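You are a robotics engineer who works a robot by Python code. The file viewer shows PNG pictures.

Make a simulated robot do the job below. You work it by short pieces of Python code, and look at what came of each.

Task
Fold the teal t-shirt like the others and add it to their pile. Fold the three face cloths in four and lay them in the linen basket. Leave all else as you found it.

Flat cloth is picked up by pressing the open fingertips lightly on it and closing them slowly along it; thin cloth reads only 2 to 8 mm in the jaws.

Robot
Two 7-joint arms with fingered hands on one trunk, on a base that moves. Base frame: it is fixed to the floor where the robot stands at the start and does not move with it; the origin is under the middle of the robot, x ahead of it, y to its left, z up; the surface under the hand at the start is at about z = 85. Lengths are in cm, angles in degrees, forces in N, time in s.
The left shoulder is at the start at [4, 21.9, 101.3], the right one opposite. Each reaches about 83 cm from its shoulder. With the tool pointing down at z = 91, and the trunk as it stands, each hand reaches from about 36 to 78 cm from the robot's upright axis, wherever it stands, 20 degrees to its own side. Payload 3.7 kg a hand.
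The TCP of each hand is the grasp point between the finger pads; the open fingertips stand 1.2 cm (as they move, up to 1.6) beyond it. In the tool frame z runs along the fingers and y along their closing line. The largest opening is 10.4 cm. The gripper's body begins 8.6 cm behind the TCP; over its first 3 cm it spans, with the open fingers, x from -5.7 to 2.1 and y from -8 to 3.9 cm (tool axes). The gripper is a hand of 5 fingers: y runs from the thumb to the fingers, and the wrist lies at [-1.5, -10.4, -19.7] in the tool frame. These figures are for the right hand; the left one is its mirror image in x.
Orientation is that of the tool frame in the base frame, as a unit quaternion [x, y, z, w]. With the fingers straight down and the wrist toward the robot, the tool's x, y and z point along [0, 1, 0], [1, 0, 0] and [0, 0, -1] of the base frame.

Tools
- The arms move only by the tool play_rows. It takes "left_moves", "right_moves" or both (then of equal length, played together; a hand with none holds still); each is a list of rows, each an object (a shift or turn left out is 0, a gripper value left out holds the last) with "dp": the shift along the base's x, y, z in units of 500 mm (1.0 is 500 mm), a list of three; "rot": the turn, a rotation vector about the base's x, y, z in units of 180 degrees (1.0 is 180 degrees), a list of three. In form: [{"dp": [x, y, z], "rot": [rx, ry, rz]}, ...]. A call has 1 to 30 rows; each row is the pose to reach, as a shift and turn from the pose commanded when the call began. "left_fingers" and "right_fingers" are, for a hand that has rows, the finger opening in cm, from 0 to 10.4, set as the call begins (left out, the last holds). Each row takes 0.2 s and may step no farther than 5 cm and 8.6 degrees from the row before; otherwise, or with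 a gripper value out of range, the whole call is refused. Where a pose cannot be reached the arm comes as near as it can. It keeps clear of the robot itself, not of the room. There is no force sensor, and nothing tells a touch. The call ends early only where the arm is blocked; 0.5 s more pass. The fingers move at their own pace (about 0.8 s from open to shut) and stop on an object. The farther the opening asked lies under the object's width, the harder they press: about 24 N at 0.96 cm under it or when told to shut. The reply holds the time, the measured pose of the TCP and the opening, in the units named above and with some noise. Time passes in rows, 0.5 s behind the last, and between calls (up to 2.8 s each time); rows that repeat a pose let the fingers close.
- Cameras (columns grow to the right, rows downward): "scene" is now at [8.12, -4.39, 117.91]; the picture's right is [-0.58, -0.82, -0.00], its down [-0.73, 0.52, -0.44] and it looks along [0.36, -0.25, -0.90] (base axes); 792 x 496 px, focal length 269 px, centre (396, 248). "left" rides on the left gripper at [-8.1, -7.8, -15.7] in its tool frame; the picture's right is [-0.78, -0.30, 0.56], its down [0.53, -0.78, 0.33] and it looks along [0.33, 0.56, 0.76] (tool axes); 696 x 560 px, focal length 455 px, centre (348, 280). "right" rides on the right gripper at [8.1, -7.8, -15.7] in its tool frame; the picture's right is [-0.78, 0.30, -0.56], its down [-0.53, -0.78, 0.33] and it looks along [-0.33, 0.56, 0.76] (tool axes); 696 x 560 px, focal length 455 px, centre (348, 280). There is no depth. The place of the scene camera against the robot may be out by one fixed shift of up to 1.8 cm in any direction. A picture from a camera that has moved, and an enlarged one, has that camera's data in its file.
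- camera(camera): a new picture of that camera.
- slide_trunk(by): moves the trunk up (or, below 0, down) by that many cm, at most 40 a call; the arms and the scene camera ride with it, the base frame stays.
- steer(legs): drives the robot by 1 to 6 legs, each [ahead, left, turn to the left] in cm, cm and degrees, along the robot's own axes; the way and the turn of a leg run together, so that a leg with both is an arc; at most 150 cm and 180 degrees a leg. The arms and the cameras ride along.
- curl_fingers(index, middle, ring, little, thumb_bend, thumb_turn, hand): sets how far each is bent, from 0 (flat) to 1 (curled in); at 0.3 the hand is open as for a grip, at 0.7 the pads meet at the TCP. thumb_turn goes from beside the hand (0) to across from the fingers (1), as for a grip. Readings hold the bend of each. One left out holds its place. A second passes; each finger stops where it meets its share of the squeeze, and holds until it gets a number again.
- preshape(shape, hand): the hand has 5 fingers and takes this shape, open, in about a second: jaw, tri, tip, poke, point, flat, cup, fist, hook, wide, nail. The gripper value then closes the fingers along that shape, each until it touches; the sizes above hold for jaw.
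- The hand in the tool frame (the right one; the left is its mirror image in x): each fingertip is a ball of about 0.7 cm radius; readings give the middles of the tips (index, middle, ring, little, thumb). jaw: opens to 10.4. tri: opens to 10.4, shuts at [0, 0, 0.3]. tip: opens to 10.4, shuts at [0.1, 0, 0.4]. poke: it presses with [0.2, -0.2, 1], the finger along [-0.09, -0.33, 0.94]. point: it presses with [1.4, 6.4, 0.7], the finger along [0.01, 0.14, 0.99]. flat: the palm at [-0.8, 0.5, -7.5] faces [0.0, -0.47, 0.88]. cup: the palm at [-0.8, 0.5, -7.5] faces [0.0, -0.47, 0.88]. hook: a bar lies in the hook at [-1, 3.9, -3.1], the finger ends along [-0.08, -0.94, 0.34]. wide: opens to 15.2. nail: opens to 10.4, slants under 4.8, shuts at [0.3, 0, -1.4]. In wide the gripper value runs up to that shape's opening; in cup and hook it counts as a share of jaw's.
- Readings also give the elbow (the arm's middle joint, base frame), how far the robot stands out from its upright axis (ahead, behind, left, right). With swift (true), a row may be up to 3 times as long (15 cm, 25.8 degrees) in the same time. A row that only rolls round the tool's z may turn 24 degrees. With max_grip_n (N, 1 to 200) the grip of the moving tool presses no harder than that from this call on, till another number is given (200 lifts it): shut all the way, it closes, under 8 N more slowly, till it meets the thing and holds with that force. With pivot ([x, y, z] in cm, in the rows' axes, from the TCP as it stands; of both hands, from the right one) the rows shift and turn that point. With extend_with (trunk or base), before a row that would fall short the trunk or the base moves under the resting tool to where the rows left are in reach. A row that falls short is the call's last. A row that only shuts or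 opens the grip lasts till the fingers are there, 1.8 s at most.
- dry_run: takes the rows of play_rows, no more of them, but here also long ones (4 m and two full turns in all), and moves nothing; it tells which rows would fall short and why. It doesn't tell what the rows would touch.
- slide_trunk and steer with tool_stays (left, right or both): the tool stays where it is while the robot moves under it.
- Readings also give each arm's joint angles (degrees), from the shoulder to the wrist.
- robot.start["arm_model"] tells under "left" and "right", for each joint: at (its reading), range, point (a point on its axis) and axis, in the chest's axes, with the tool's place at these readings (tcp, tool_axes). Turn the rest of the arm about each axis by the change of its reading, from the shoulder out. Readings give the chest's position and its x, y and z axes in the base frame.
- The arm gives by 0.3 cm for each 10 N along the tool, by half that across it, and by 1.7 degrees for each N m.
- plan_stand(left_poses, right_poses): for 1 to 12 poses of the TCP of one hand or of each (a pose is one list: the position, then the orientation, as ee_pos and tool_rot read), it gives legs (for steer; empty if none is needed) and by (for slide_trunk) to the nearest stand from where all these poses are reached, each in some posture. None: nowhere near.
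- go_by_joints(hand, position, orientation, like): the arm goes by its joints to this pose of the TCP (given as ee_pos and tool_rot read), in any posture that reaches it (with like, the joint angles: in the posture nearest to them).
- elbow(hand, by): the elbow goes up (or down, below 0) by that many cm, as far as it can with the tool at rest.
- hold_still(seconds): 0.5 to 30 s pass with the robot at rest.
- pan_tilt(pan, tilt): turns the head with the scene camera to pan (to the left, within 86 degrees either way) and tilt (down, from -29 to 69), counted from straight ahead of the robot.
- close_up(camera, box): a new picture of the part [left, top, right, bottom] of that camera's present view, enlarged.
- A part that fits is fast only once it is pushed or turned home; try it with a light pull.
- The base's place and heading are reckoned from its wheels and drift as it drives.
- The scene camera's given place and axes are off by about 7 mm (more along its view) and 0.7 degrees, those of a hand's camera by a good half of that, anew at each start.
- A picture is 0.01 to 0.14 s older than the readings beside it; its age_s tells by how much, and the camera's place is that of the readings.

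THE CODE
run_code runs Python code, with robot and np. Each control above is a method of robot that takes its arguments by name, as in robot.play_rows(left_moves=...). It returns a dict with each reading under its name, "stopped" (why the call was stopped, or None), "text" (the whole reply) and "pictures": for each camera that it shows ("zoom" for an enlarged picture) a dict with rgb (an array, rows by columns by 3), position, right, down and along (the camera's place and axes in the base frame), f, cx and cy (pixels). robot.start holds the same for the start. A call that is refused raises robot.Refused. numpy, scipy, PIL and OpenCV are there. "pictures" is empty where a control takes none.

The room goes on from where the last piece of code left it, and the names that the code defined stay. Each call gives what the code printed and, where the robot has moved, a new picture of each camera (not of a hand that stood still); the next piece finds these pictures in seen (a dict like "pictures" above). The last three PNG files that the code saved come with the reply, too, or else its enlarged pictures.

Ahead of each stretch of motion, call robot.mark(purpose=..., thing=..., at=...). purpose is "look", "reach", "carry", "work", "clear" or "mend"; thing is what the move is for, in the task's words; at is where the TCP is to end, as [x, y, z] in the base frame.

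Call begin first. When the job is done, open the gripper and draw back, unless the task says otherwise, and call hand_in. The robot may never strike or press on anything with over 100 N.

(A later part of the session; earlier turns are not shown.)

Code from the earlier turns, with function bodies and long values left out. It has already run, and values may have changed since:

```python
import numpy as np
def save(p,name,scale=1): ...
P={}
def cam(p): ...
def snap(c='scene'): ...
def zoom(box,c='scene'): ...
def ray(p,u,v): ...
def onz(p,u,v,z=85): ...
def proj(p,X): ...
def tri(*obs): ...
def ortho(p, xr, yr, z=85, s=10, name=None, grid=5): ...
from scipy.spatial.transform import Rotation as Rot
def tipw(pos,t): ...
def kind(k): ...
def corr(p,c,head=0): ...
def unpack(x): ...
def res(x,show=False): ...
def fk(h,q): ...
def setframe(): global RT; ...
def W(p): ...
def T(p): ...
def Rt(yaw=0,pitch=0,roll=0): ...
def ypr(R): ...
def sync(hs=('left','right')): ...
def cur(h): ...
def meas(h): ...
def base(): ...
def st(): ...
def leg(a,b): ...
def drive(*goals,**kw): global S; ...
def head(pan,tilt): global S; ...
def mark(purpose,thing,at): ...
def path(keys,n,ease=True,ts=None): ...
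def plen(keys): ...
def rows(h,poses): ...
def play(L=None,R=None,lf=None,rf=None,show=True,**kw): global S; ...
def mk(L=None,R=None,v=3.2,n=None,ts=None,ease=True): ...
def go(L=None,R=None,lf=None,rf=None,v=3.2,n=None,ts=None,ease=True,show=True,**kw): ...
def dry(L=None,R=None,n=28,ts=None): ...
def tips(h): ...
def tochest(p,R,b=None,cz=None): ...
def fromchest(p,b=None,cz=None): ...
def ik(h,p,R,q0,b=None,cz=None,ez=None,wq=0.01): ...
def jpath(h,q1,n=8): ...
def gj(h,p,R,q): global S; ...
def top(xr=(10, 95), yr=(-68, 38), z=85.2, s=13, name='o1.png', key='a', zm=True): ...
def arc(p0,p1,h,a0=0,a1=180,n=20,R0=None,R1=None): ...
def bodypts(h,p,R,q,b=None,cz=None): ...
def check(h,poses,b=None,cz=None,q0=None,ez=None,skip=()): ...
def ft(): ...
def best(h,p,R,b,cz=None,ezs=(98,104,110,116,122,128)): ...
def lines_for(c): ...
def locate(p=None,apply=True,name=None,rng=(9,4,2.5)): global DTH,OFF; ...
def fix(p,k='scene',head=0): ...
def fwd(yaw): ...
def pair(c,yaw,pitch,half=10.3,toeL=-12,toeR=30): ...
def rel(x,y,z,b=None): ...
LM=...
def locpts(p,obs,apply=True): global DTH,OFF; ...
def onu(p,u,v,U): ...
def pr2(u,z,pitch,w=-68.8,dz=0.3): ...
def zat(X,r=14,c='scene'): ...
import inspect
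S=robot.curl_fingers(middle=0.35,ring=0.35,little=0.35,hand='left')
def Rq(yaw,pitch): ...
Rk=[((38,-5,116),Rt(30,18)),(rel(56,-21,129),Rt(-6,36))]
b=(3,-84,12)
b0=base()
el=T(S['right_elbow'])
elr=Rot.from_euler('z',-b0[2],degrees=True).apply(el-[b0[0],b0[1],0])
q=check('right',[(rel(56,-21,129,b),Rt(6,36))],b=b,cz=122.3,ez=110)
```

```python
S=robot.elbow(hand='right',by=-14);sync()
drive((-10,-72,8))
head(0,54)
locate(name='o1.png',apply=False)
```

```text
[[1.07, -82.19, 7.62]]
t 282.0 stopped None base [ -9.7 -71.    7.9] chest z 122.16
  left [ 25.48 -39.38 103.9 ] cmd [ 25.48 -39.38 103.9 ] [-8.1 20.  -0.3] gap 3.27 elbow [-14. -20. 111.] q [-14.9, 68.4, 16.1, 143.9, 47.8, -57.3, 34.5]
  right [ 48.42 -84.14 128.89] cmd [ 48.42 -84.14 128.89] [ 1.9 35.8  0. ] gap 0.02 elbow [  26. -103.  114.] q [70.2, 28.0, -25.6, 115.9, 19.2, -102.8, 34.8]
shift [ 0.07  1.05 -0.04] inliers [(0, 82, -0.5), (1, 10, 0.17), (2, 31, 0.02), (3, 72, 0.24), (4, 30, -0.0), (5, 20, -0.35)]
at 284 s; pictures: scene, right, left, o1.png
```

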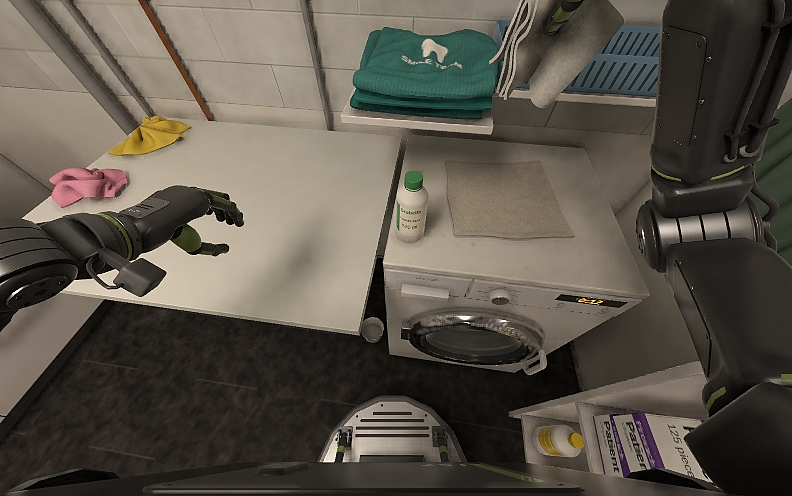

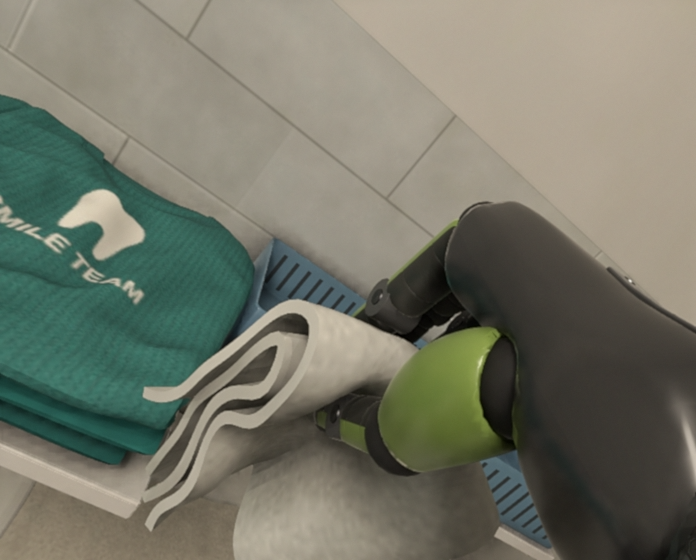

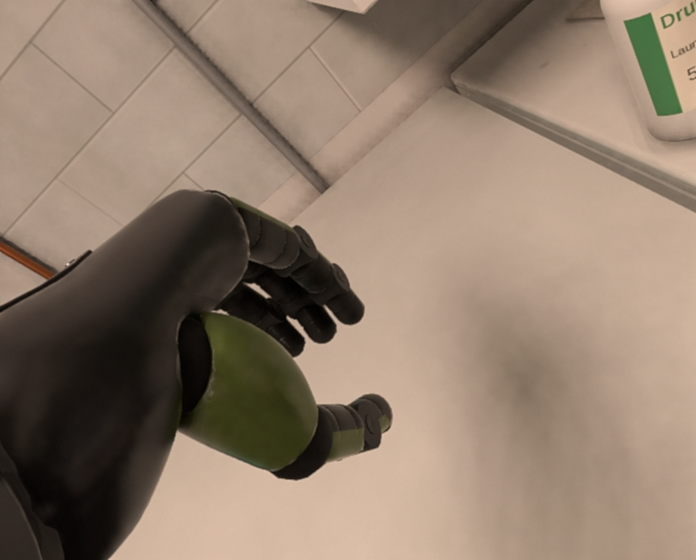

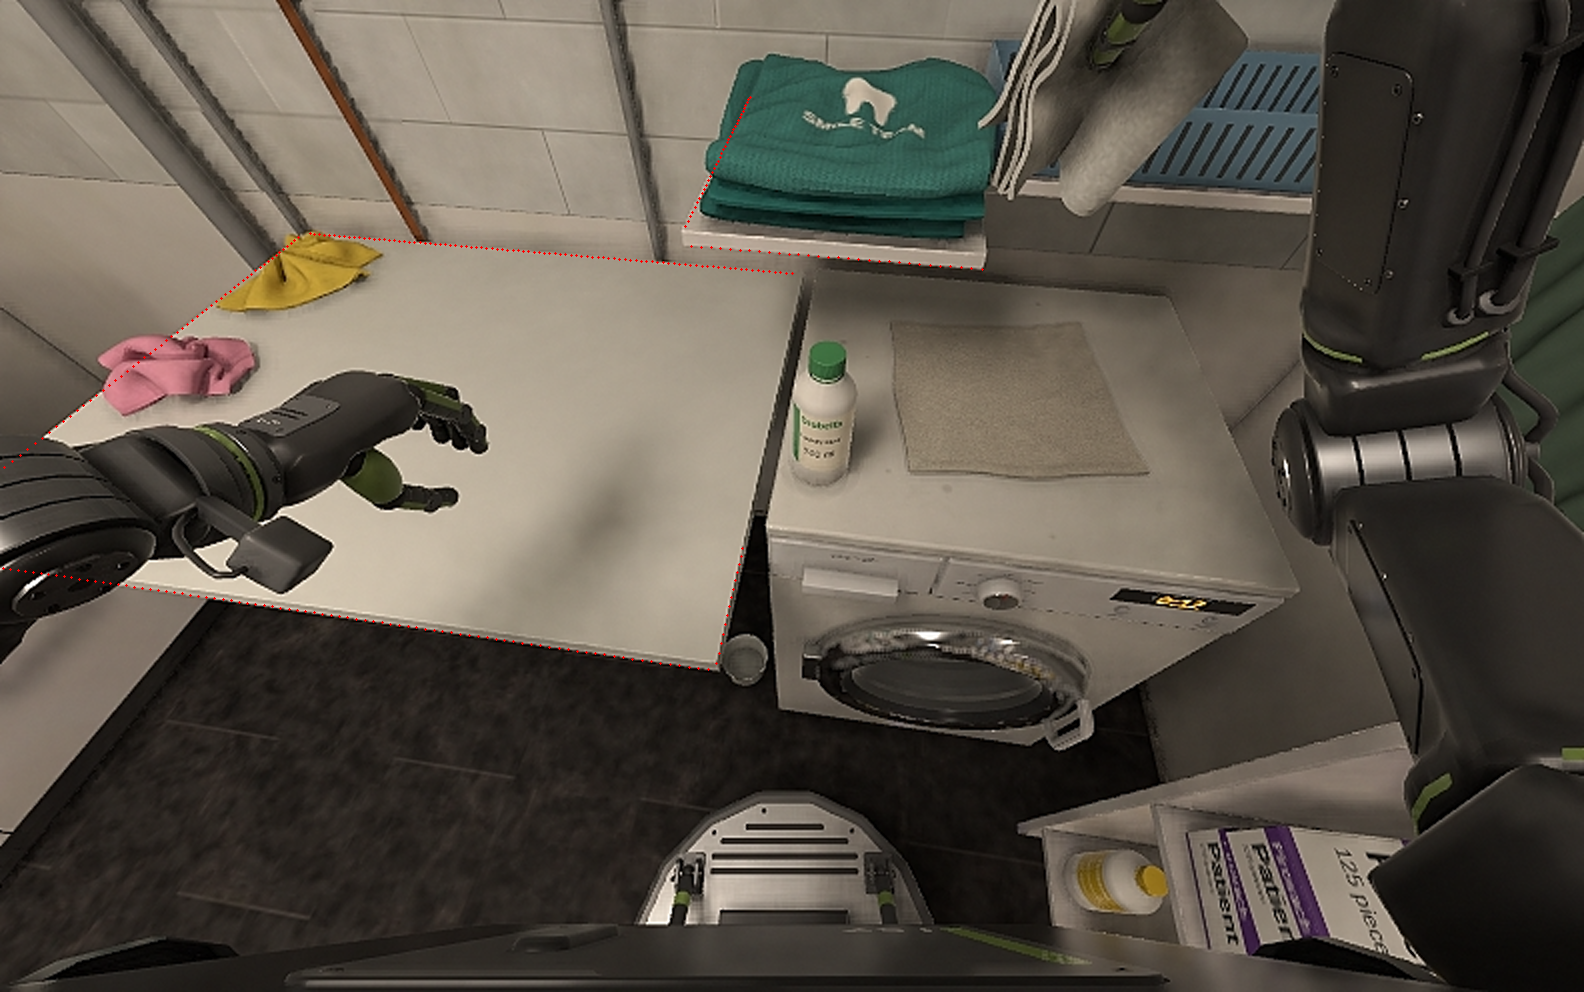

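```python
locate()
q=fix(snap())
print('washer foot',onz(q,390,354,0),onz(q,520,372,0),'rack foot',onz(q,510,413,0))
print('base front',[onz(q,392,396,z) for z in(20,25,30,35)])
print('door',[onz(q,480,364,z) for z in(25,30,35,45)],'handle',[onz(q,530,374,z) for z in(45,50,55)])
print(S['right_fingertips'],S['right_bend'],S['stands out'])
p=zoom([470,0,660,119]);save(p,'z1.png');qs=fix(p)
```

```text
shift [ 0.07  1.05 -0.04] inliers [(0, 82, -0.5), (1, 10, 0.28), (2, 31, 0.01), (3, 72, 0.24), (4, 30, 0.0), (5, 20, -0.35)]
base now [ -9.7 -72.1   7.9]
washer foot [ 36.1 -64.3   0. ] [  36.7 -127.     0. ] rack foot [  18.9 -120.5    0. ]
base front [array([ 15.8, -68.6,  20. ]), array([ 15.2, -68.8,  25. ]), array([ 14.6, -68.9,  30. ]), array([ 14. , -69.1,  35. ])]
door [array([  31.2, -101.7,   25. ]), array([  29.9, -100.4,   30. ]), array([ 28.6, -99.1,  35. ]), array([ 26. , -96.5,  45. ])] handle [array([  25.2, -112.3,   45. ]), array([  24. , -110.1,   50. ]), array([  22.7, -108. ,   55. ])]
[[0.6, 0.5, 0.48], [-1.25, 0.55, 0.37], [-2.79, 0.17, 0.18], [-4.29, 0.19, -1.24], [-0.26, -1.6, 0.29]] [0.67, 0.69, 0.71, 0.72, 0.7, 1.0] [58.3, 29.8, 59.5, 43.2]
at 284 s; pictures: z1.png
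```

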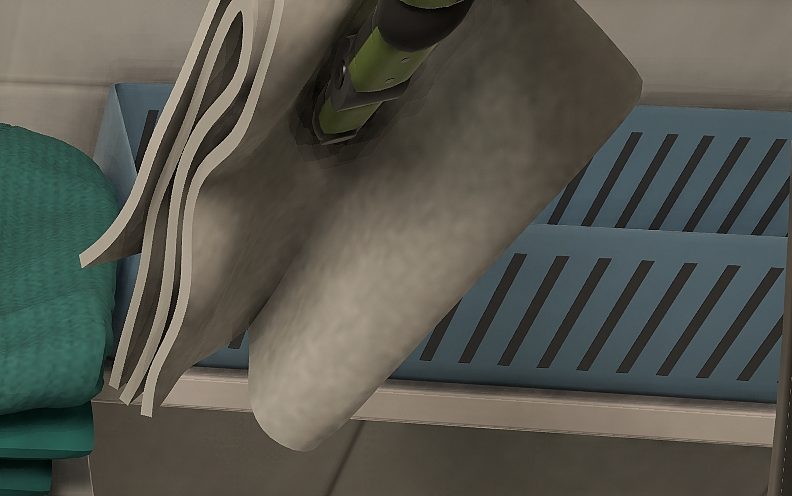

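```python
S=robot.curl_fingers(ring=0.5,little=0.5,hand='right')
drive((2,-84,12))
head(-22,36)
print(S['right_fingertips'])
p=snap();save(p,'s1.png',2);P['bk']=p
```

```text
[[9.52, -13.72, 4.08]]
t 287.0 stopped None base [  1.5 -84.2  12.4] chest z 122.24
  left [ 34.5  -49.69 103.98] cmd [ 34.5  -49.69 103.98] [-4.2 20.  -0.1] gap 3.27 elbow [ -7. -33. 111.] q [-14.9, 68.4, 16.2, 143.9, 47.8, -57.3, 34.5]
  right [ 60.73 -92.94 128.76] cmd [ 60.73 -92.94 128.76] [ 6.  35.8  0.1] gap 0.72 elbow [  40. -113.  114.] q [70.2, 28.0, -25.6, 116.0, 19.1, -102.9, 34.8]
[[0.52, 0.43, 0.48], [-1.23, 0.61, 0.55], [-2.61, 3.38, -0.05], [-4.23, 3.51, -1.2], [-0.26, -1.6, 0.29]]
at 288 s; pictures: scene, right, left, s1.png
```

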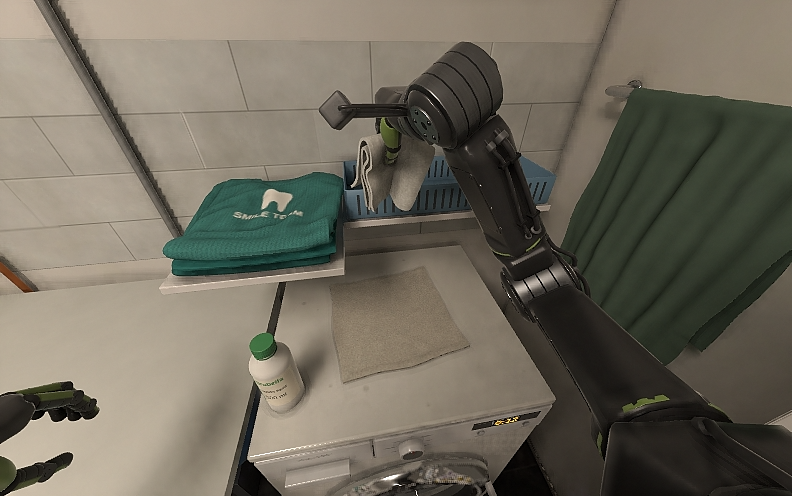

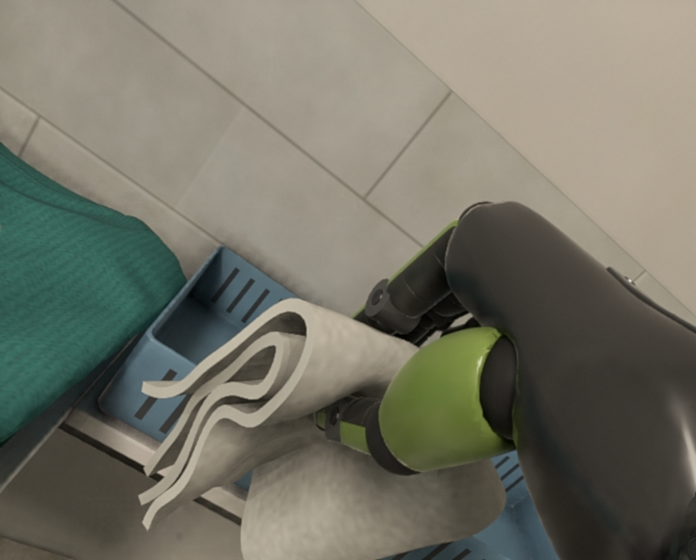

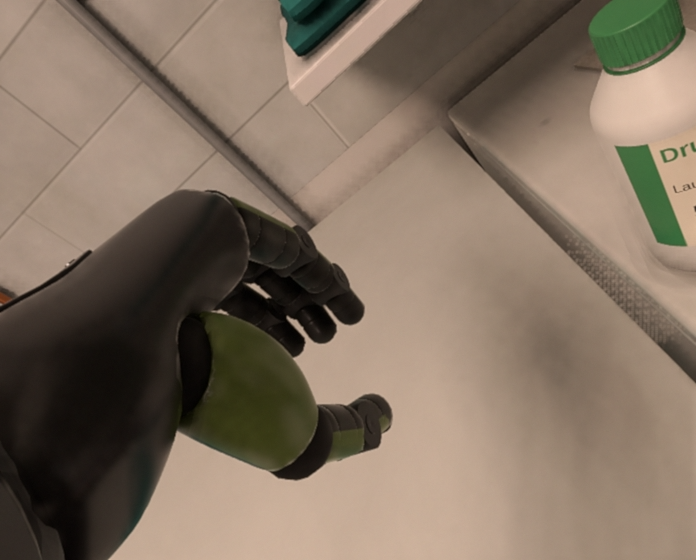

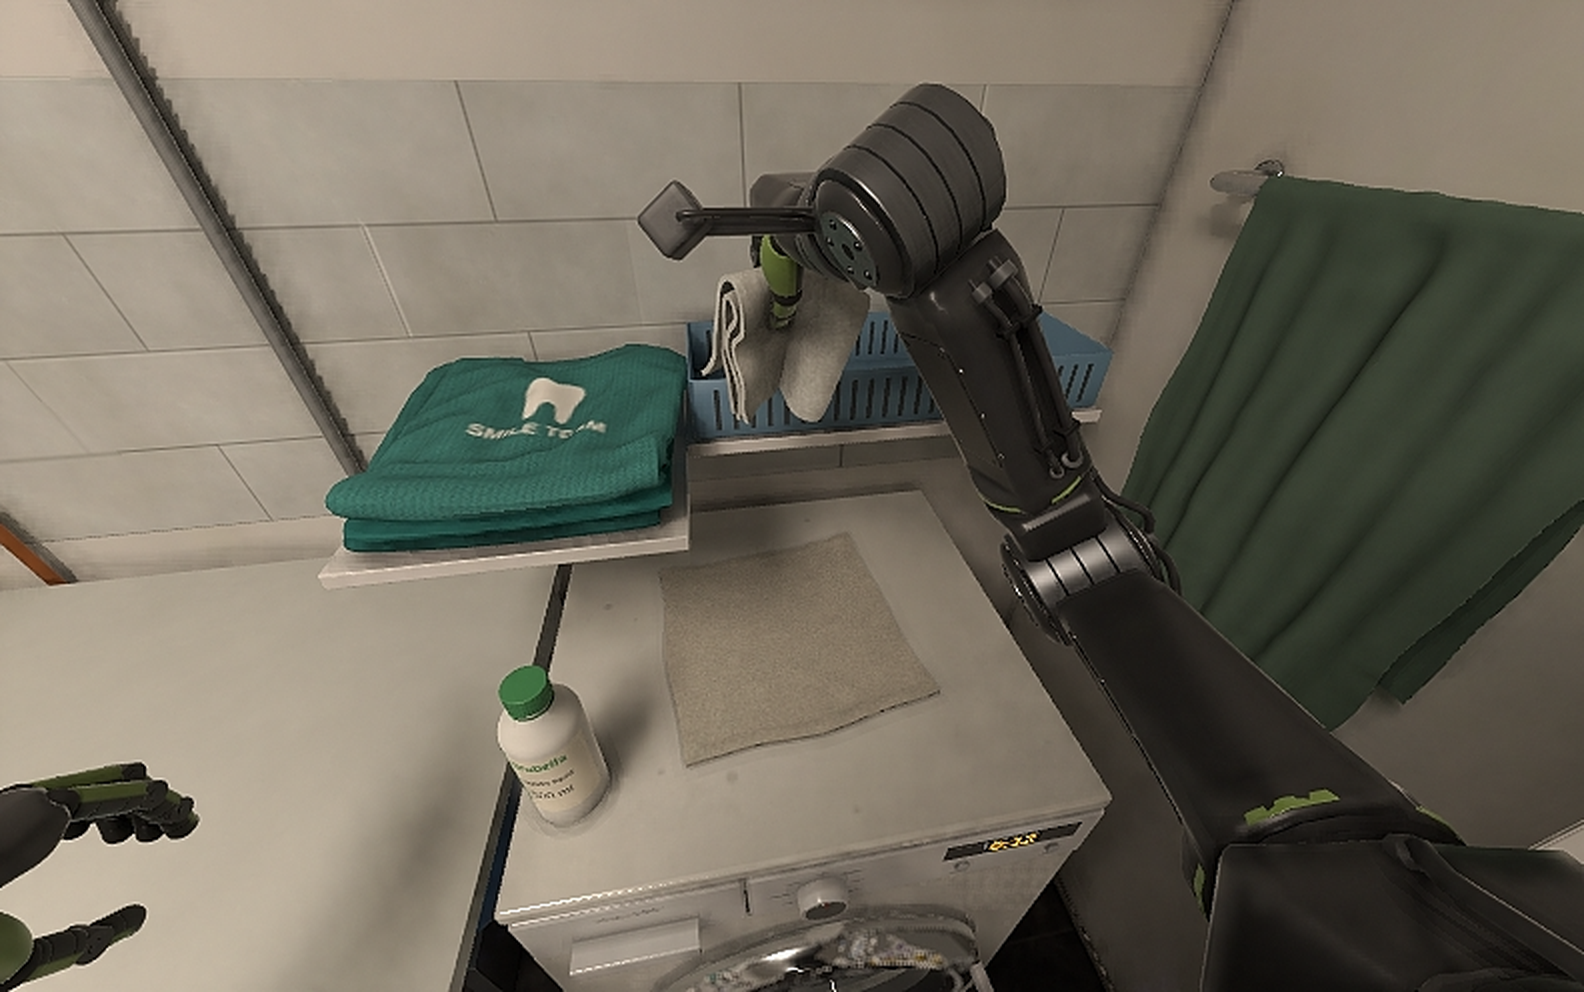

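```python
q=fix(P['bk'])
for k in('sfl','sfr','bfr','bbr','bfl','bbl','wfl'): print(k,np.round(np.array(proj(q,LM[k]))*2))
p=zoom([335,118,455,218]);save(p,'z1.png');qs=fix(p)
p=snap('right');save(p,'r1.png');qr=fix(p,'right')
```

```text
sfl [333. 587.]
sfr [693. 548.]
bfr [1116.  353.]
bbr [1033.  305.]
bfl [698. 380.]
bbl [693. 323.]
wfl [491. 916.]
at 288 s; pictures: z1.png, r1.png
```

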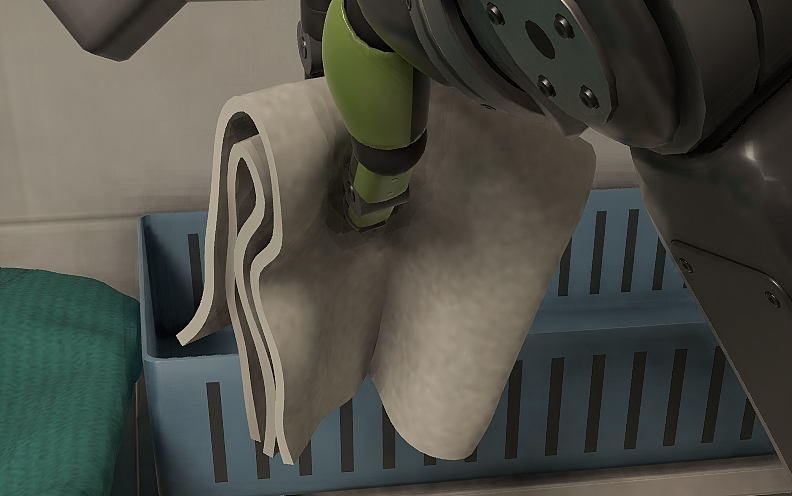

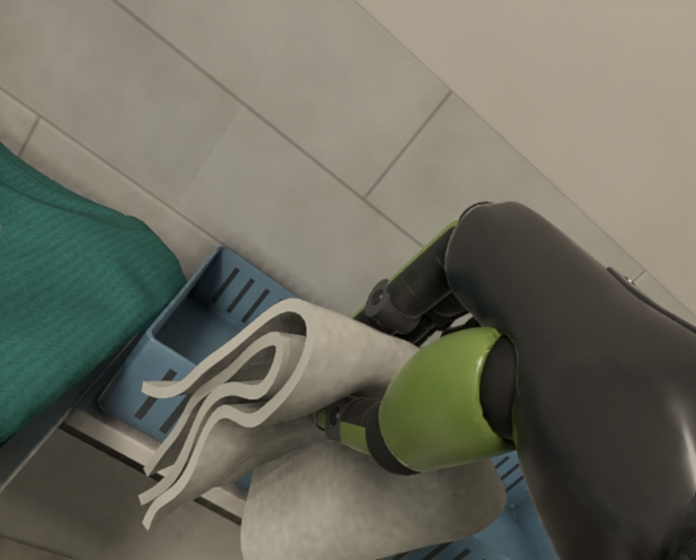

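```python
locpts(P['bk'],{'sfl':(325/2,589/2),'sfr':(690/2,549/2),'bfr':(1113/2,350/2),'bfl':(692/2,379/2),'bbl':(688/2,323/2),'wfl':(497/2,915/2)})
Rk=[((73,-108,129.5),Rt(2,42)),((82.5,-123,127.5),Rt(-2,46)),((85,-126,122),Rt(-2,48))]
dry(R=Rk+[((84.5,-126,118),Rt(-2,44)),((81.5,-126,112.8),Rt(-2,24))])
check('right',Rk+[((84.5,-126,118),Rt(-2,44)),((81.5,-126,112.8),Rt(-2,24))])
```

```text
shift [0.03 0.3  0.61] res [ 1.9  0.   0.1 -0.9 -2.1  0.4  1.2  0.2  0.1 -0.3 -3.4  1. ]
base now [  1.3 -83.9  11.8]
every row is in reach
right fingertips at the last pose, as now bent (base frame): [[99.9, -109.6, 112.6], [100.3, -111.4, 112.7], [102.8, -112.6, 114.3], [102.6, -114.1, 115.4], [98.2, -110.8, 111.9]]
right [  73.  -108.   129.5] [ 2. 42.  0.] q [66, 40, -16, 92, 25, -71, 20] err 0.0 lim 44 el [37, -119, 114] (np.float64(4.3), 'upper', 'rack')
right [  82.5 -123.   127.5] [-2. 46. -0.] q [73, 42, -14, 55, 37, -44, -4] err 0.0 lim 53 el [37, -120, 117] (np.float64(3.9), 'upper', 'rack')
right [  85 -126  122] [-2. 48. -0.] q [72, 41, -12, 43, 47, -32, -19] err 0.0 lim 41 el [37, -120, 117] (np.float64(4.1), 'upper', 'rack')
right [  84.5 -126.   118. ] [-2. 44.  0.] q [68, 42, -12, 44, 46, -33, -16] err 0.0 lim 42 el [36, -120, 115] (np.float64(2.0), 'thumbbase', 'bfront')
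right [  81.5 -126.   112.8] [-2. 24.  0.] q [73, 42, -17, 39, 42, -52, -12] err 0.0 lim 37 el [37, -120, 117] (np.float64(0.0), 'thumbbase', 'bfront')
at 288 s; pictures: scene
```

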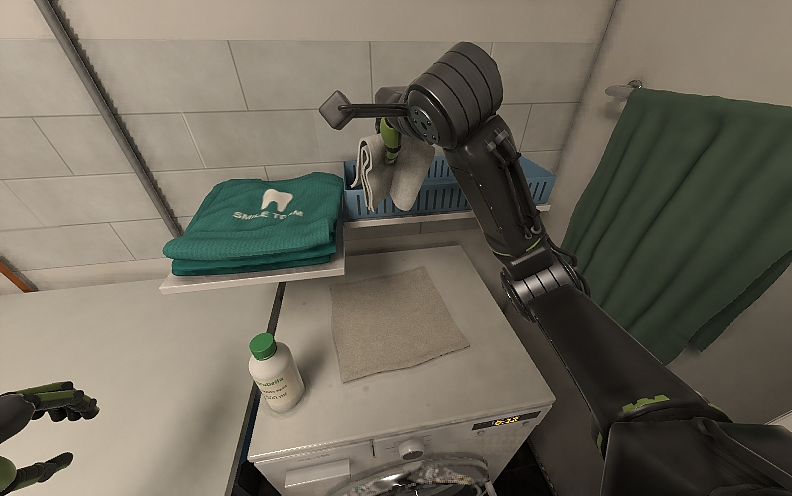

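```python
def rackclr():
    sh=rel(4,-21.9,121.5);el=T(S['right_elbow']);c=np.array([20,-120.5]);d=(el-sh)[:2];s=np.clip((c-sh[:2])@d/(d@d),0,1)
    print('upper arm axis to rack corner',round(float(np.linalg.norm(sh[:2]+s*d-c)),1),'elbow',np.round(el,1))
go(R=[((74,-98,129.3),Rt(4,42)),((82,-110,128),Rt(1,46))],n=11);rackclr()
```

```text
t 291.3 stopped None base [  1.3 -83.9  11.8] chest z 122.35
  left [ 34.75 -49.81 103.98] cmd [ 34.69 -49.71 103.98] [-4.8 20.  -0.1] gap 3.27 elbow [ -6. -33. 111.] q [-15.0, 68.3, 16.2, 144.0, 47.7, -57.3, 34.4]
  right [  81.81 -109.86  127.87] cmd [  82. -110.  128.] [ 1.2 45.9 -0.3] gap 0.72 elbow [  38. -117.  116.] q [71.4, 36.1, -21.4, 69.2, 24.3, -51.0, 14.9]
upper arm axis to rack corner 10.5 elbow [  38.2 -117.1  115.7]
at 292 s; pictures: scene, right
```

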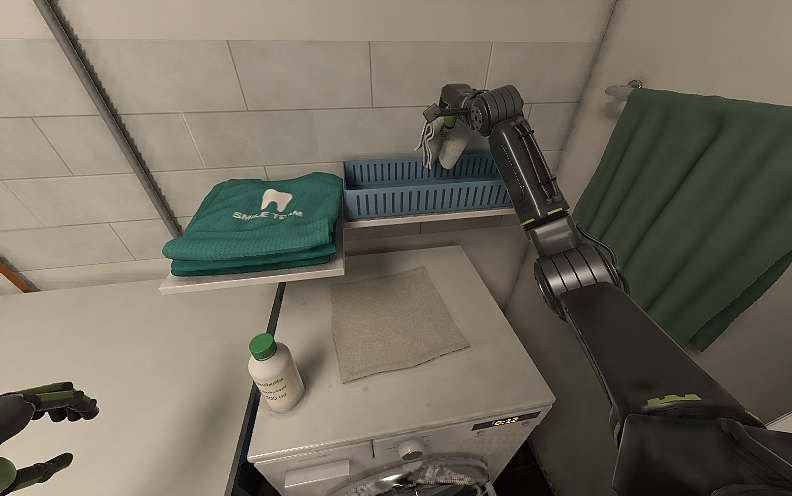

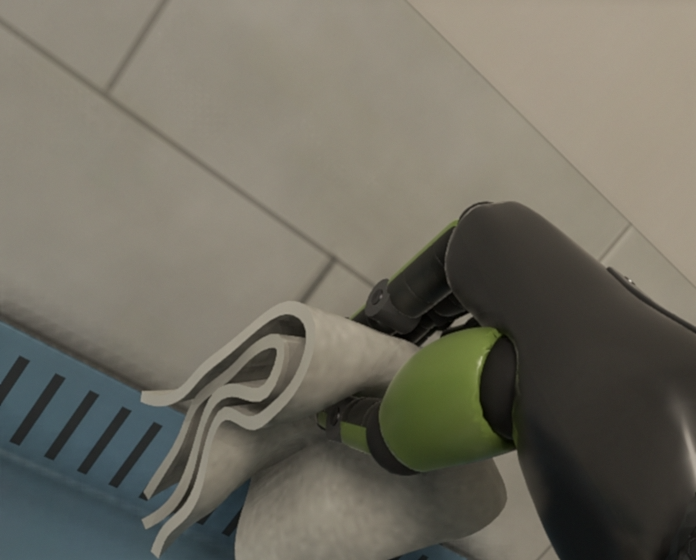

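```python
p,qs=zat(meas('right')[0]+[0,0,-4],r=13);save(p,'z1.png')
qr=fix(seen['right'],'right')
```

```text
at 292 s; pictures: z1.png
```

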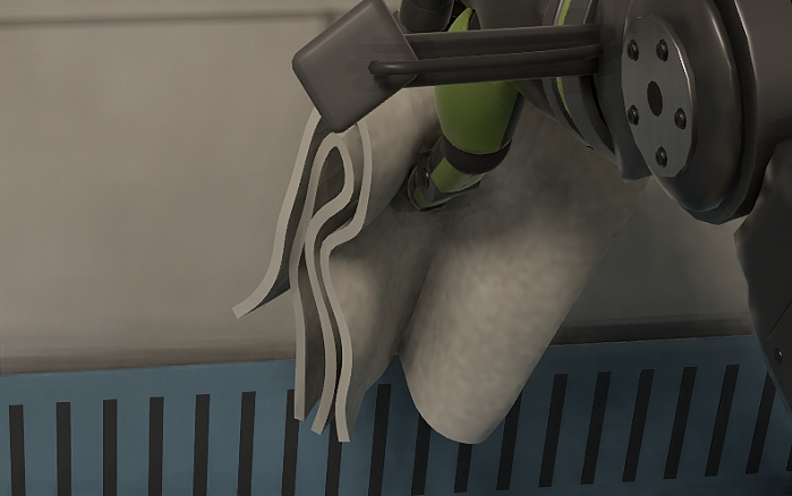

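```python
c=meas('right')[0]
for nm,a,b_ in[('c1',(237,312),(141,397)),('c2',(299,419),(147,496)),('c3',(316,432),(145,524)),('c4',(343,441),(156,555)),('apex inner',(336,140),(275,341))]:
    X,e=tri((qs,*a),(qr,*b_));print(nm,np.round(X-c,1),e)
for u in(-4,-2,0,2): print(u,onu(qs,475,443,c[0]+u)-c,onu(qs,645,190,c[0]+u)-c)
```

```text
c1 [ 1.9  5.8 -6.5] [0.14, 0.14]
c2 [  2.1   3.  -10.8] [0.06, 0.06]
c3 [  0.6   2.7 -10.9] [0.05, 0.05]
c4 [ -0.7   1.9 -10.8] [0.01, 0.01]
apex inner [-2.3  3.7  0.3] [0.18, 0.18]
-4 [-4.00730979 -2.14217669 -9.97      ] [-4.00730979 -7.24217669 -1.27      ]
-2 [ -2.00730979  -2.94217669 -10.67      ] [-2.00730979 -8.24217669 -1.77      ]
0 [ -0.00730979  -3.74217669 -11.47      ] [-0.00730979 -9.14217669 -2.27      ]
2 [  1.99269021  -4.54217669 -12.27      ] [  1.99269021 -10.14217669  -2.77      ]
at 292 s; pictures: none, as the robot has not moved
```

```python
Rk=[((86,-121,126),Rt(-1,49)),((87.3,-126,122.5),Rt(-2,52)),((86.5,-126,120.8),Rt(-2,52)),((82.5,-126,119.6),Rt(-2,47)),((79.8,-126,118.2),Rt(-2,36))]
dry(R=Rk);check('right',Rk)
```

```text
every row is in reach
right fingertips at the last pose, as now bent (base frame): [[98.3, -109.9, 118.1], [98.7, -111.7, 118.1], [100.8, -112.9, 120.3], [100.4, -114.5, 121.3], [96.7, -111.0, 117.0]]
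right [  86 -121  126] [-1. 49. -0.] q [77, 39, -20, 45, 41, -33, -7] err 0.0 lim 43 el [38, -118, 118] (np.float64(5.1), 'upper', 'rack')
right [  87.3 -126.   122.5] [-2. 52.  0.] q [78, 38, -14, 30, 60, -23, -35] err 0.0 lim 28 el [38, -118, 119] (np.float64(4.8), 'fing', 'wall')
right [  86.5 -126.   120.8] [-2. 52.  0.] q [72, 40, -13, 37, 57, -24, -29] err 0.0 lim 35 el [37, -119, 117] (np.float64(3.6), 'j7', 'bfront')
right [  82.5 -126.   119.6] [-2. 47. -0.] q [61, 45, -9, 55, 44, -35, -10] err 0.0 lim 53 el [35, -122, 113] (np.float64(2.3), 'upper', 'rack')
right [  79.8 -126.   118.2] [-2. 36.  0.] q [62, 47, -11, 59, 42, -49, -5] err 0.0 lim 57 el [34, -123, 114] (np.float64(1.7), 'upper', 'rack')
at 292 s; pictures: scene
```

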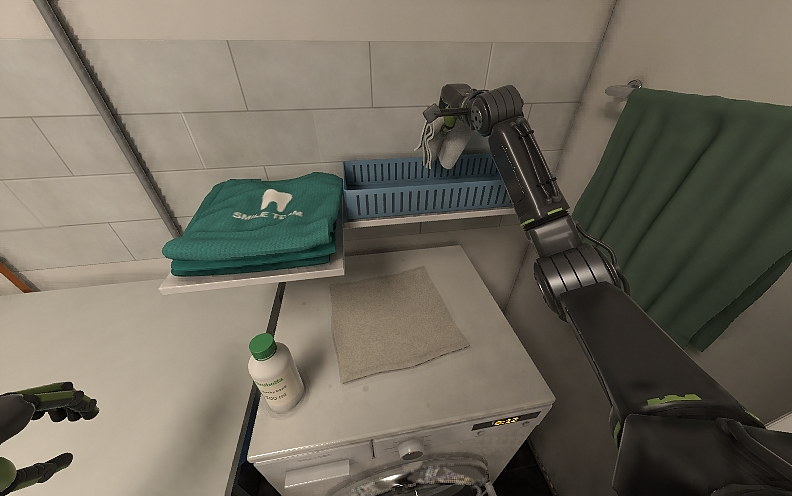

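```python
S=robot.elbow(hand='right',by=-3.5);sync();rackclr();print(S['right_joint angles'])
check('right',Rk+[((81,-126,113),Rt(-2,22))])
```

```text
upper arm axis to rack corner 13.3 elbow [  39.1 -111.3  113.7]
[68.7, 23.6, -0.4, 69.1, 15.0, -55.6, -1.2]
right [  86 -121  126] [-1. 49. -0.] q [75, 31, 3, 45, 30, -38, -20] err 0.0 lim 43 el [39, -115, 117] (np.float64(5.8), 'fing', 'wall')
right [  87.3 -126.   122.5] [-2. 52.  0.] q [77, 33, 7, 30, 46, -28, -43] err 0.0 lim 28 el [39, -116, 119] (np.float64(4.8), 'fing', 'wall')
right [  86.5 -126.   120.8] [-2. 52.  0.] q [71, 33, 8, 37, 45, -29, -39] err 0.0 lim 35 el [38, -117, 116] (np.float64(3.6), 'j7', 'bfront')
right [  82.5 -126.   119.6] [-2. 47. -0.] q [61, 34, 11, 55, 35, -42, -24] err 0.0 lim 53 el [37, -118, 112] (np.float64(2.7), 'thumbbase', 'bfront')
right [  79.8 -126.   118.2] [-2. 36.  0.] q [62, 36, 9, 59, 30, -56, -17] err 0.0 lim 57 el [36, -118, 112] (np.float64(3.6), 'thumbbase', 'bfront')
right [  81 -126  113] [-2. 22. -0.] q [73, 35, 3, 39, 25, -59, -19] err 0.0 lim 37 el [38, -117, 117] (np.float64(0.5), 'thumbbase', 'bfront')
at 293 s; pictures: scene
```

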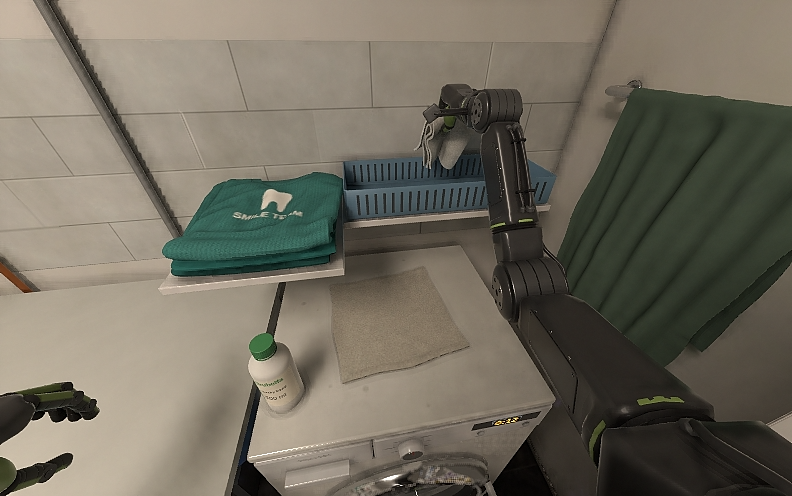

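```python
Rk=[((86,-120.5,126),Rt(-1,49)),((87.3,-125,122.5),Rt(-2,52)),((86.5,-125.3,120.8),Rt(-2,51)),((82.5,-125.3,119.7),Rt(-2,44)),((79.8,-125.3,118.2),Rt(-2,30))]
go(R=Rk,n=18);rackclr()
p,qs=zat(meas('right')[0]+[0,0,-3],r=14);save(p,'z1.png')
```

```text
t 297.9 stopped None base [  1.3 -83.9  11.8] chest z 122.25
  left [ 34.76 -49.86 104.  ] cmd [ 34.74 -49.81 104.  ] [-4.8 20.  -0.1] gap 3.27 elbow [ -6. -33. 111.] q [-15.0, 68.3, 16.2, 143.9, 47.7, -57.3, 34.4]
  right [  79.84 -125.36  118.51] cmd [  79.8 -125.3  118.2] [-2.4 30.3  0.3] gap 0.71 elbow [  37. -119.  115.] q [67.8, 38.3, 1.0, 54.8, 29.8, -60.1, -12.2]
upper arm axis to rack corner 9.3 elbow [  36.8 -118.9  114.7]
at 298 s; pictures: scene, right, z1.png
```

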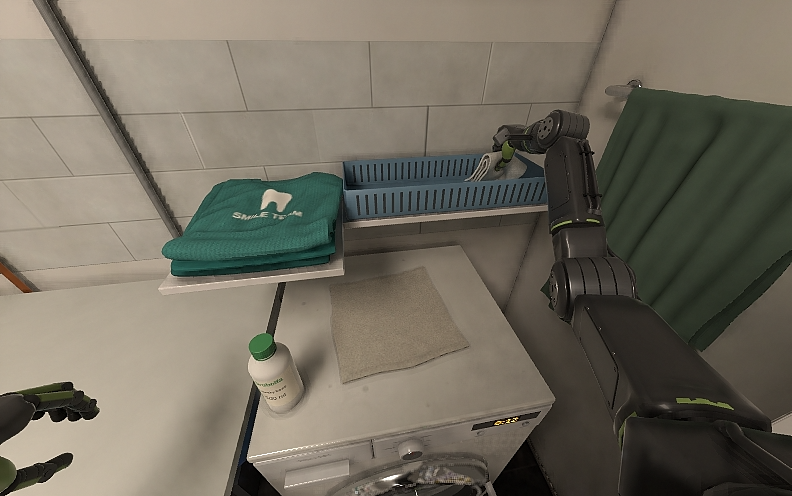

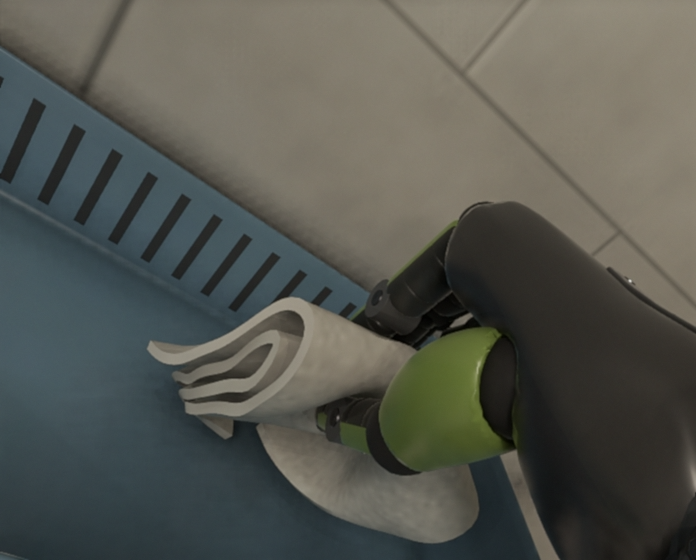

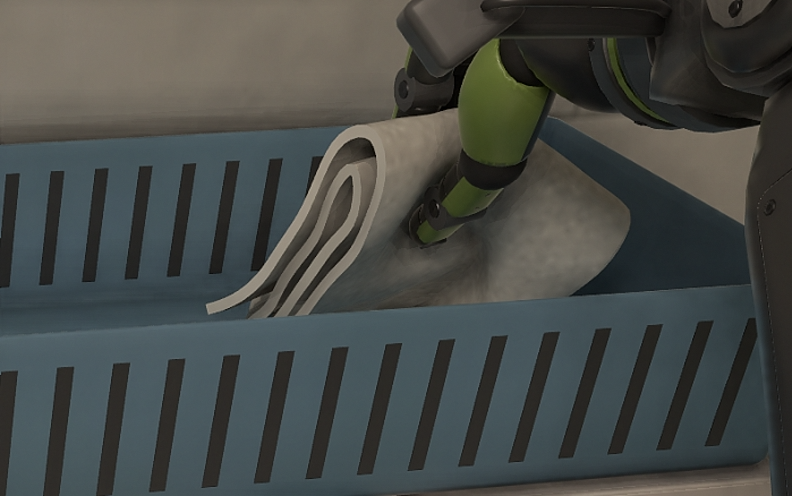

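```python
p=zoom([110,270,400,503],'right');save(p,'z1.png',1.3);qz=fix(p,'right')
qr=fix(seen['right'],'right')
for nm,uv in[('c4',(230,436)),('c3?',(183,394)),('c2?',(175,376)),('bulge',(260,427)),('floor far edge',(100,250)),('floor far edge',(230,325))]: print(nm,onz(qr,*uv,110.6))
print('c1',tri((qr,149,346),(qs,208,309)))
```

```text
c4 [  81.7 -124.2  110.6]
c3? [  82.9 -121.3  110.6]
c2? [  83.8 -120.6  110.6]
bulge [  83.1 -125.8  110.6]
floor far edge [  90.  -114.   110.6]
floor far edge [  89.7 -122.7  110.6]
c1 (array([  82.4, -118.6,  112.8]), [0.2, 0.2])
at 298 s; pictures: z1.png
```

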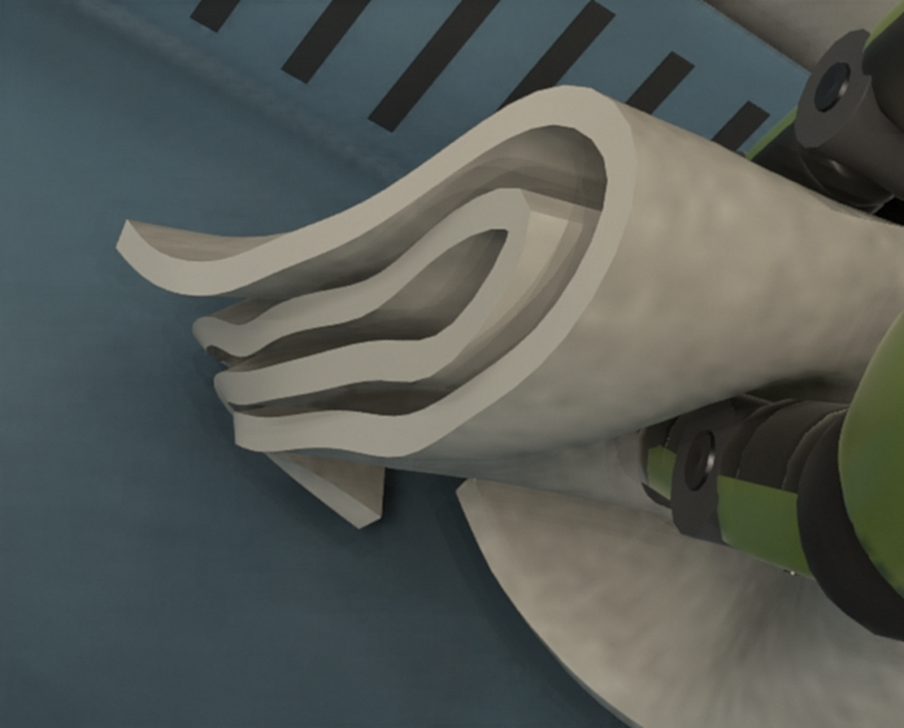

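```python
Rk=[((79,-123,122.5),Rt(-2,26)),((76.5,-112,123.2),Rt(0,12)),((75.5,-106,123),Rt(0,4))]
dry(R=Rk);check('right',Rk)
```

```text
every row is in reach
right fingertips at the last pose, as now bent (base frame): [[90.7, -91.0, 122.8], [91.2, -92.7, 122.8], [94.2, -93.8, 123.5], [94.5, -95.2, 124.7], [88.9, -92.3, 122.7]]
right [  79.  -123.   122.5] [-2. 26. -0.] q [76, 37, -3, 53, 26, -69, -9] err 0.0 lim 46 el [38, -118, 118] (np.float64(5.5), 'upper', 'rack')
right [  76.5 -112.   123.2] [ 0. 12.  0.] q [83, 28, -11, 54, 20, -87, 0] err 0.0 lim 28 el [40, -113, 121] (np.float64(8.5), 'upper', 'rack')
right [  75.5 -106.   123. ] [0. 4. 0.] q [88, 21, -14, 47, 17, -92, 4] err 0.0 lim 23 el [41, -109, 123] (np.float64(9.6), 'upper', 'rack')
at 298 s; pictures: scene
```

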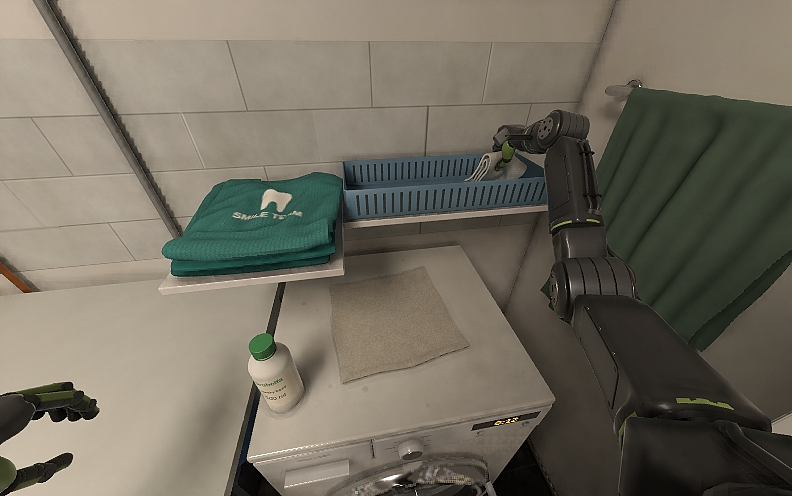

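```python
mark('mend','white face cloth',(77,-108,123.3))
Rk=[((79.5,-123.5,122.5),Rt(-2,26)),((77.8,-114,123.3),Rt(0,14)),((77,-108,123.3),Rt(0,6))]
go(R=Rk,n=11);rackclr()
p,qs=zat(meas('right')[0]+[0,0,-3],r=14);save(p,'z1.png')
```

```text
t 301.1 stopped None base [  1.3 -83.9  11.8] chest z 122.21
  left [ 34.75 -49.79 103.98] cmd [ 34.74 -49.81 104.  ] [-4.8 20.  -0.1] gap 3.27 elbow [ -6. -33. 111.] q [-15.1, 68.3, 16.3, 144.0, 47.7, -57.3, 34.4]
  right [  76.96 -108.15  123.55] cmd [  77.  -108.   123.3] [-0.1  6.1  0.1] gap 0.68 elbow [  41. -110.  125.] q [90.5, 22.1, -13.8, 41.9, 17.0, -87.7, 1.4]
upper arm axis to rack corner 14.1 elbow [  40.6 -109.7  124.7]
at 302 s; pictures: scene, right, z1.png
```

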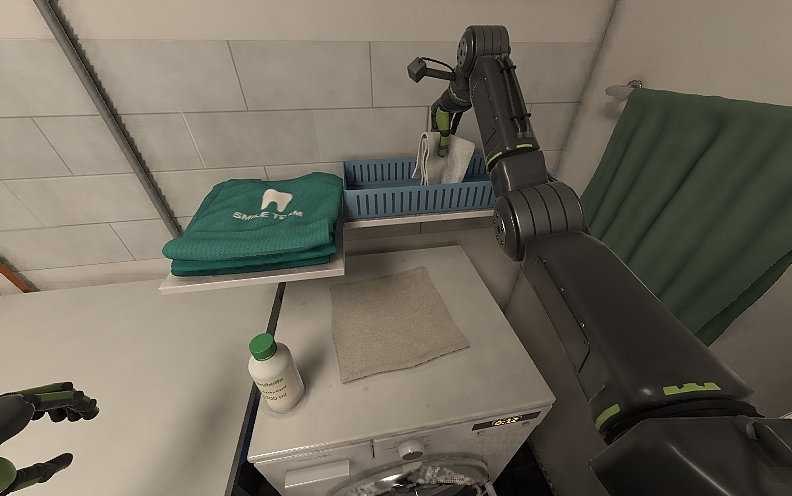

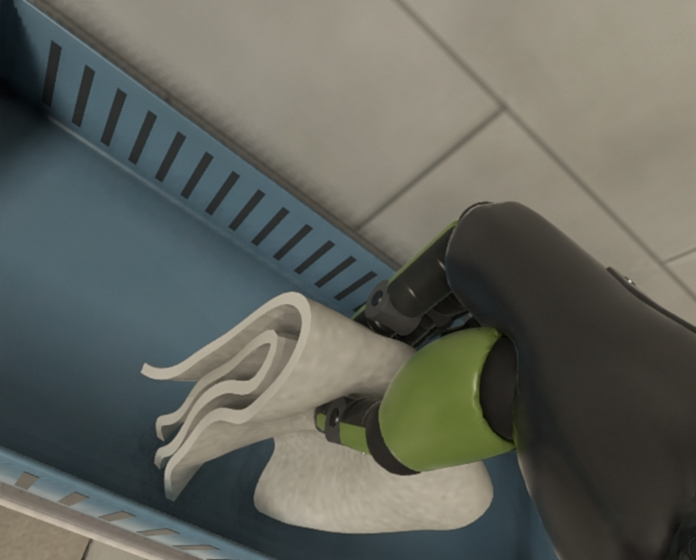

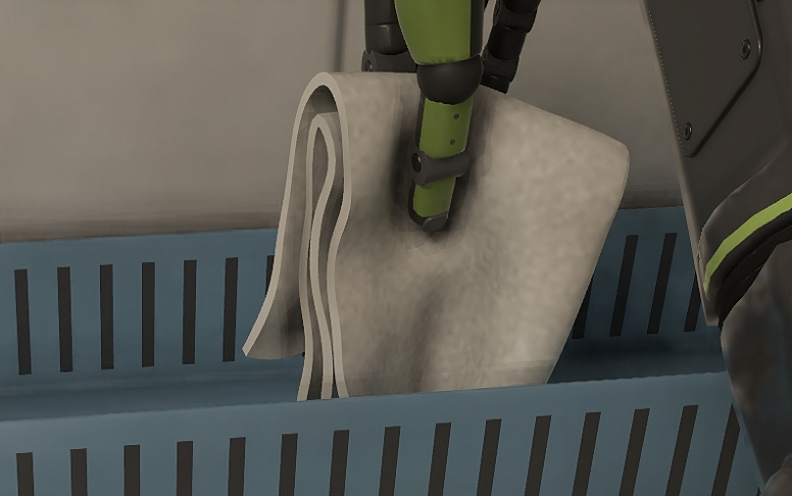

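```python
w0=-123.5
LK=[((76,w0,122),Rt(-3,6)),((75.5,w0,120.6),Rt(-3,6)),((78.5,w0,119.4),Rt(-3,5)),((81.5,w0,116.6),Rt(-3,5)),((83,w0,113.3),Rt(-3,5)),((85,w0,117),Rt(-3,14))]
for b in[(4,-87,18),(4.5,-88,22)]:
    print(b);check('right',LK,b=b,cz=122.3)
p=snap();q=fix(p);print(onz(q,545,400,85),S['stands out'])
```

```text
(4, -87, 18)
right [  76.  -123.5  122. ] [-3.  6. -0.] q [78, 43, -3, 59, 22, -96, -5] err 0.0 lim 19 el [43, -120, 120] (np.float64(5.4), 'upper', 'rack')
right [  75.5 -123.5  120.6] [-3.  6. -0.] q [74, 44, -1, 63, 24, -97, -4] err 0.0 lim 18 el [43, -120, 118] (np.float64(5.3), 'upper', 'rack')
right [  78.5 -123.5  119.4] [-3.  5.  0.] q [80, 41, -4, 50, 21, -90, -7] err 0.0 lim 25 el [44, -119, 120] (np.float64(5.7), 'upper', 'rack')
right [  81.5 -123.5  116.6] [-3.  5.  0.] q [83, 39, -6, 38, 20, -81, -9] err 0.0 lim 34 el [44, -118, 121] (np.float64(5.6), 'fing', 'wall')
right [  83.  -123.5  113.3] [-3.  5.  0.] q [83, 38, -6, 32, 20, -74, -10] err 0.0 lim 30 el [44, -117, 121] (np.float64(3.1), 'fing', 'bback')
right [  85.  -123.5  117. ] [-3. 14.  0.] q [82, 38, -5, 36, 20, -69, -10] err 0.0 lim 34 el [44, -117, 121] (np.float64(3.0), 'fing', 'wall')
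(4.5, -88, 22)
right [  76.  -123.5  122. ] [-3.  6. -0.] q [73, 47, 2, 66, 23, -100, -4] err 0.0 lim 15 el [45, -120, 118] (np.float64(5.8), 'upper', 'rack')
right [  75.5 -123.5  120.6] [-3.  6. -0.] q [69, 48, 4, 69, 24, -101, -3] err 0.0 lim 14 el [44, -121, 117] (np.float64(5.6), 'upper', 'rack')
right [  78.5 -123.5  119.4] [-3.  5.  0.] q [74, 46, 0, 59, 21, -95, -6] err 0.0 lim 20 el [45, -120, 118] (np.float64(6.1), 'upper', 'rack')
right [  81.5 -123.5  116.6] [-3.  5.  0.] q [76, 44, -1, 49, 20, -86, -7] err 0.0 lim 29 el [46, -119, 119] (np.float64(5.6), 'fing', 'wall')
right [  83.  -123.5  113.3] [-3.  5.  0.] q [74, 43, -1, 45, 20, -81, -8] err 0.0 lim 34 el [46, -118, 118] (np.float64(3.1), 'fing', 'bback')
right [  85.  -123.5  117. ] [-3. 14.  0.] q [75, 43, 0, 47, 20, -75, -8] err 0.0 lim 40 el [46, -118, 118] (np.float64(3.0), 'fing', 'wall')
[  34.8 -121.2   85. ] [74.5, 29.8, 59.4, 45.5]
at 302 s; pictures: none, as the robot has not moved
```

```python
drive((4,-86.5,18),tool_stays='right');rackclr()
p=snap();save(p,'s1.png',2);P['bk']=p;q=fix(p)
for k in('sfl','sfr','bfr','bbr','bfl','bbl','wfl'): print(k,np.round(np.array(proj(q,LM[k]))*2))
```

```text
[[1.95, -3.22, 6.19]]
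t 303.0 stopped None base [  4.2 -86.6  17.8] chest z 122.3
  left [ 33.49 -48.99 103.97] cmd [ 33.49 -48.99 103.97] [ 1.5 20.  -0.1] gap 3.27 elbow [ -9. -36. 111.] q [-15.1, 68.3, 16.3, 144.0, 47.7, -57.3, 34.4]
  right [  77.23 -107.98  123.56] cmd [  77.23 -107.98  123.56] [-0.   6.2 -0. ] gap 0.68 elbow [  46. -112.  120.] q [80.5, 29.8, -10.0, 64.9, 17.7, -100.8, 6.5]
upper arm axis to rack corner 13.1 elbow [  45.7 -111.9  119.6]
sfl [372. 580.]
sfr [724. 564.]
bfr [1195.  377.]
bbr [1102.  320.]
bfl [741. 388.]
bbl [741. 327.]
wfl [502. 920.]
at 304 s; pictures: scene, left, s1.png
```

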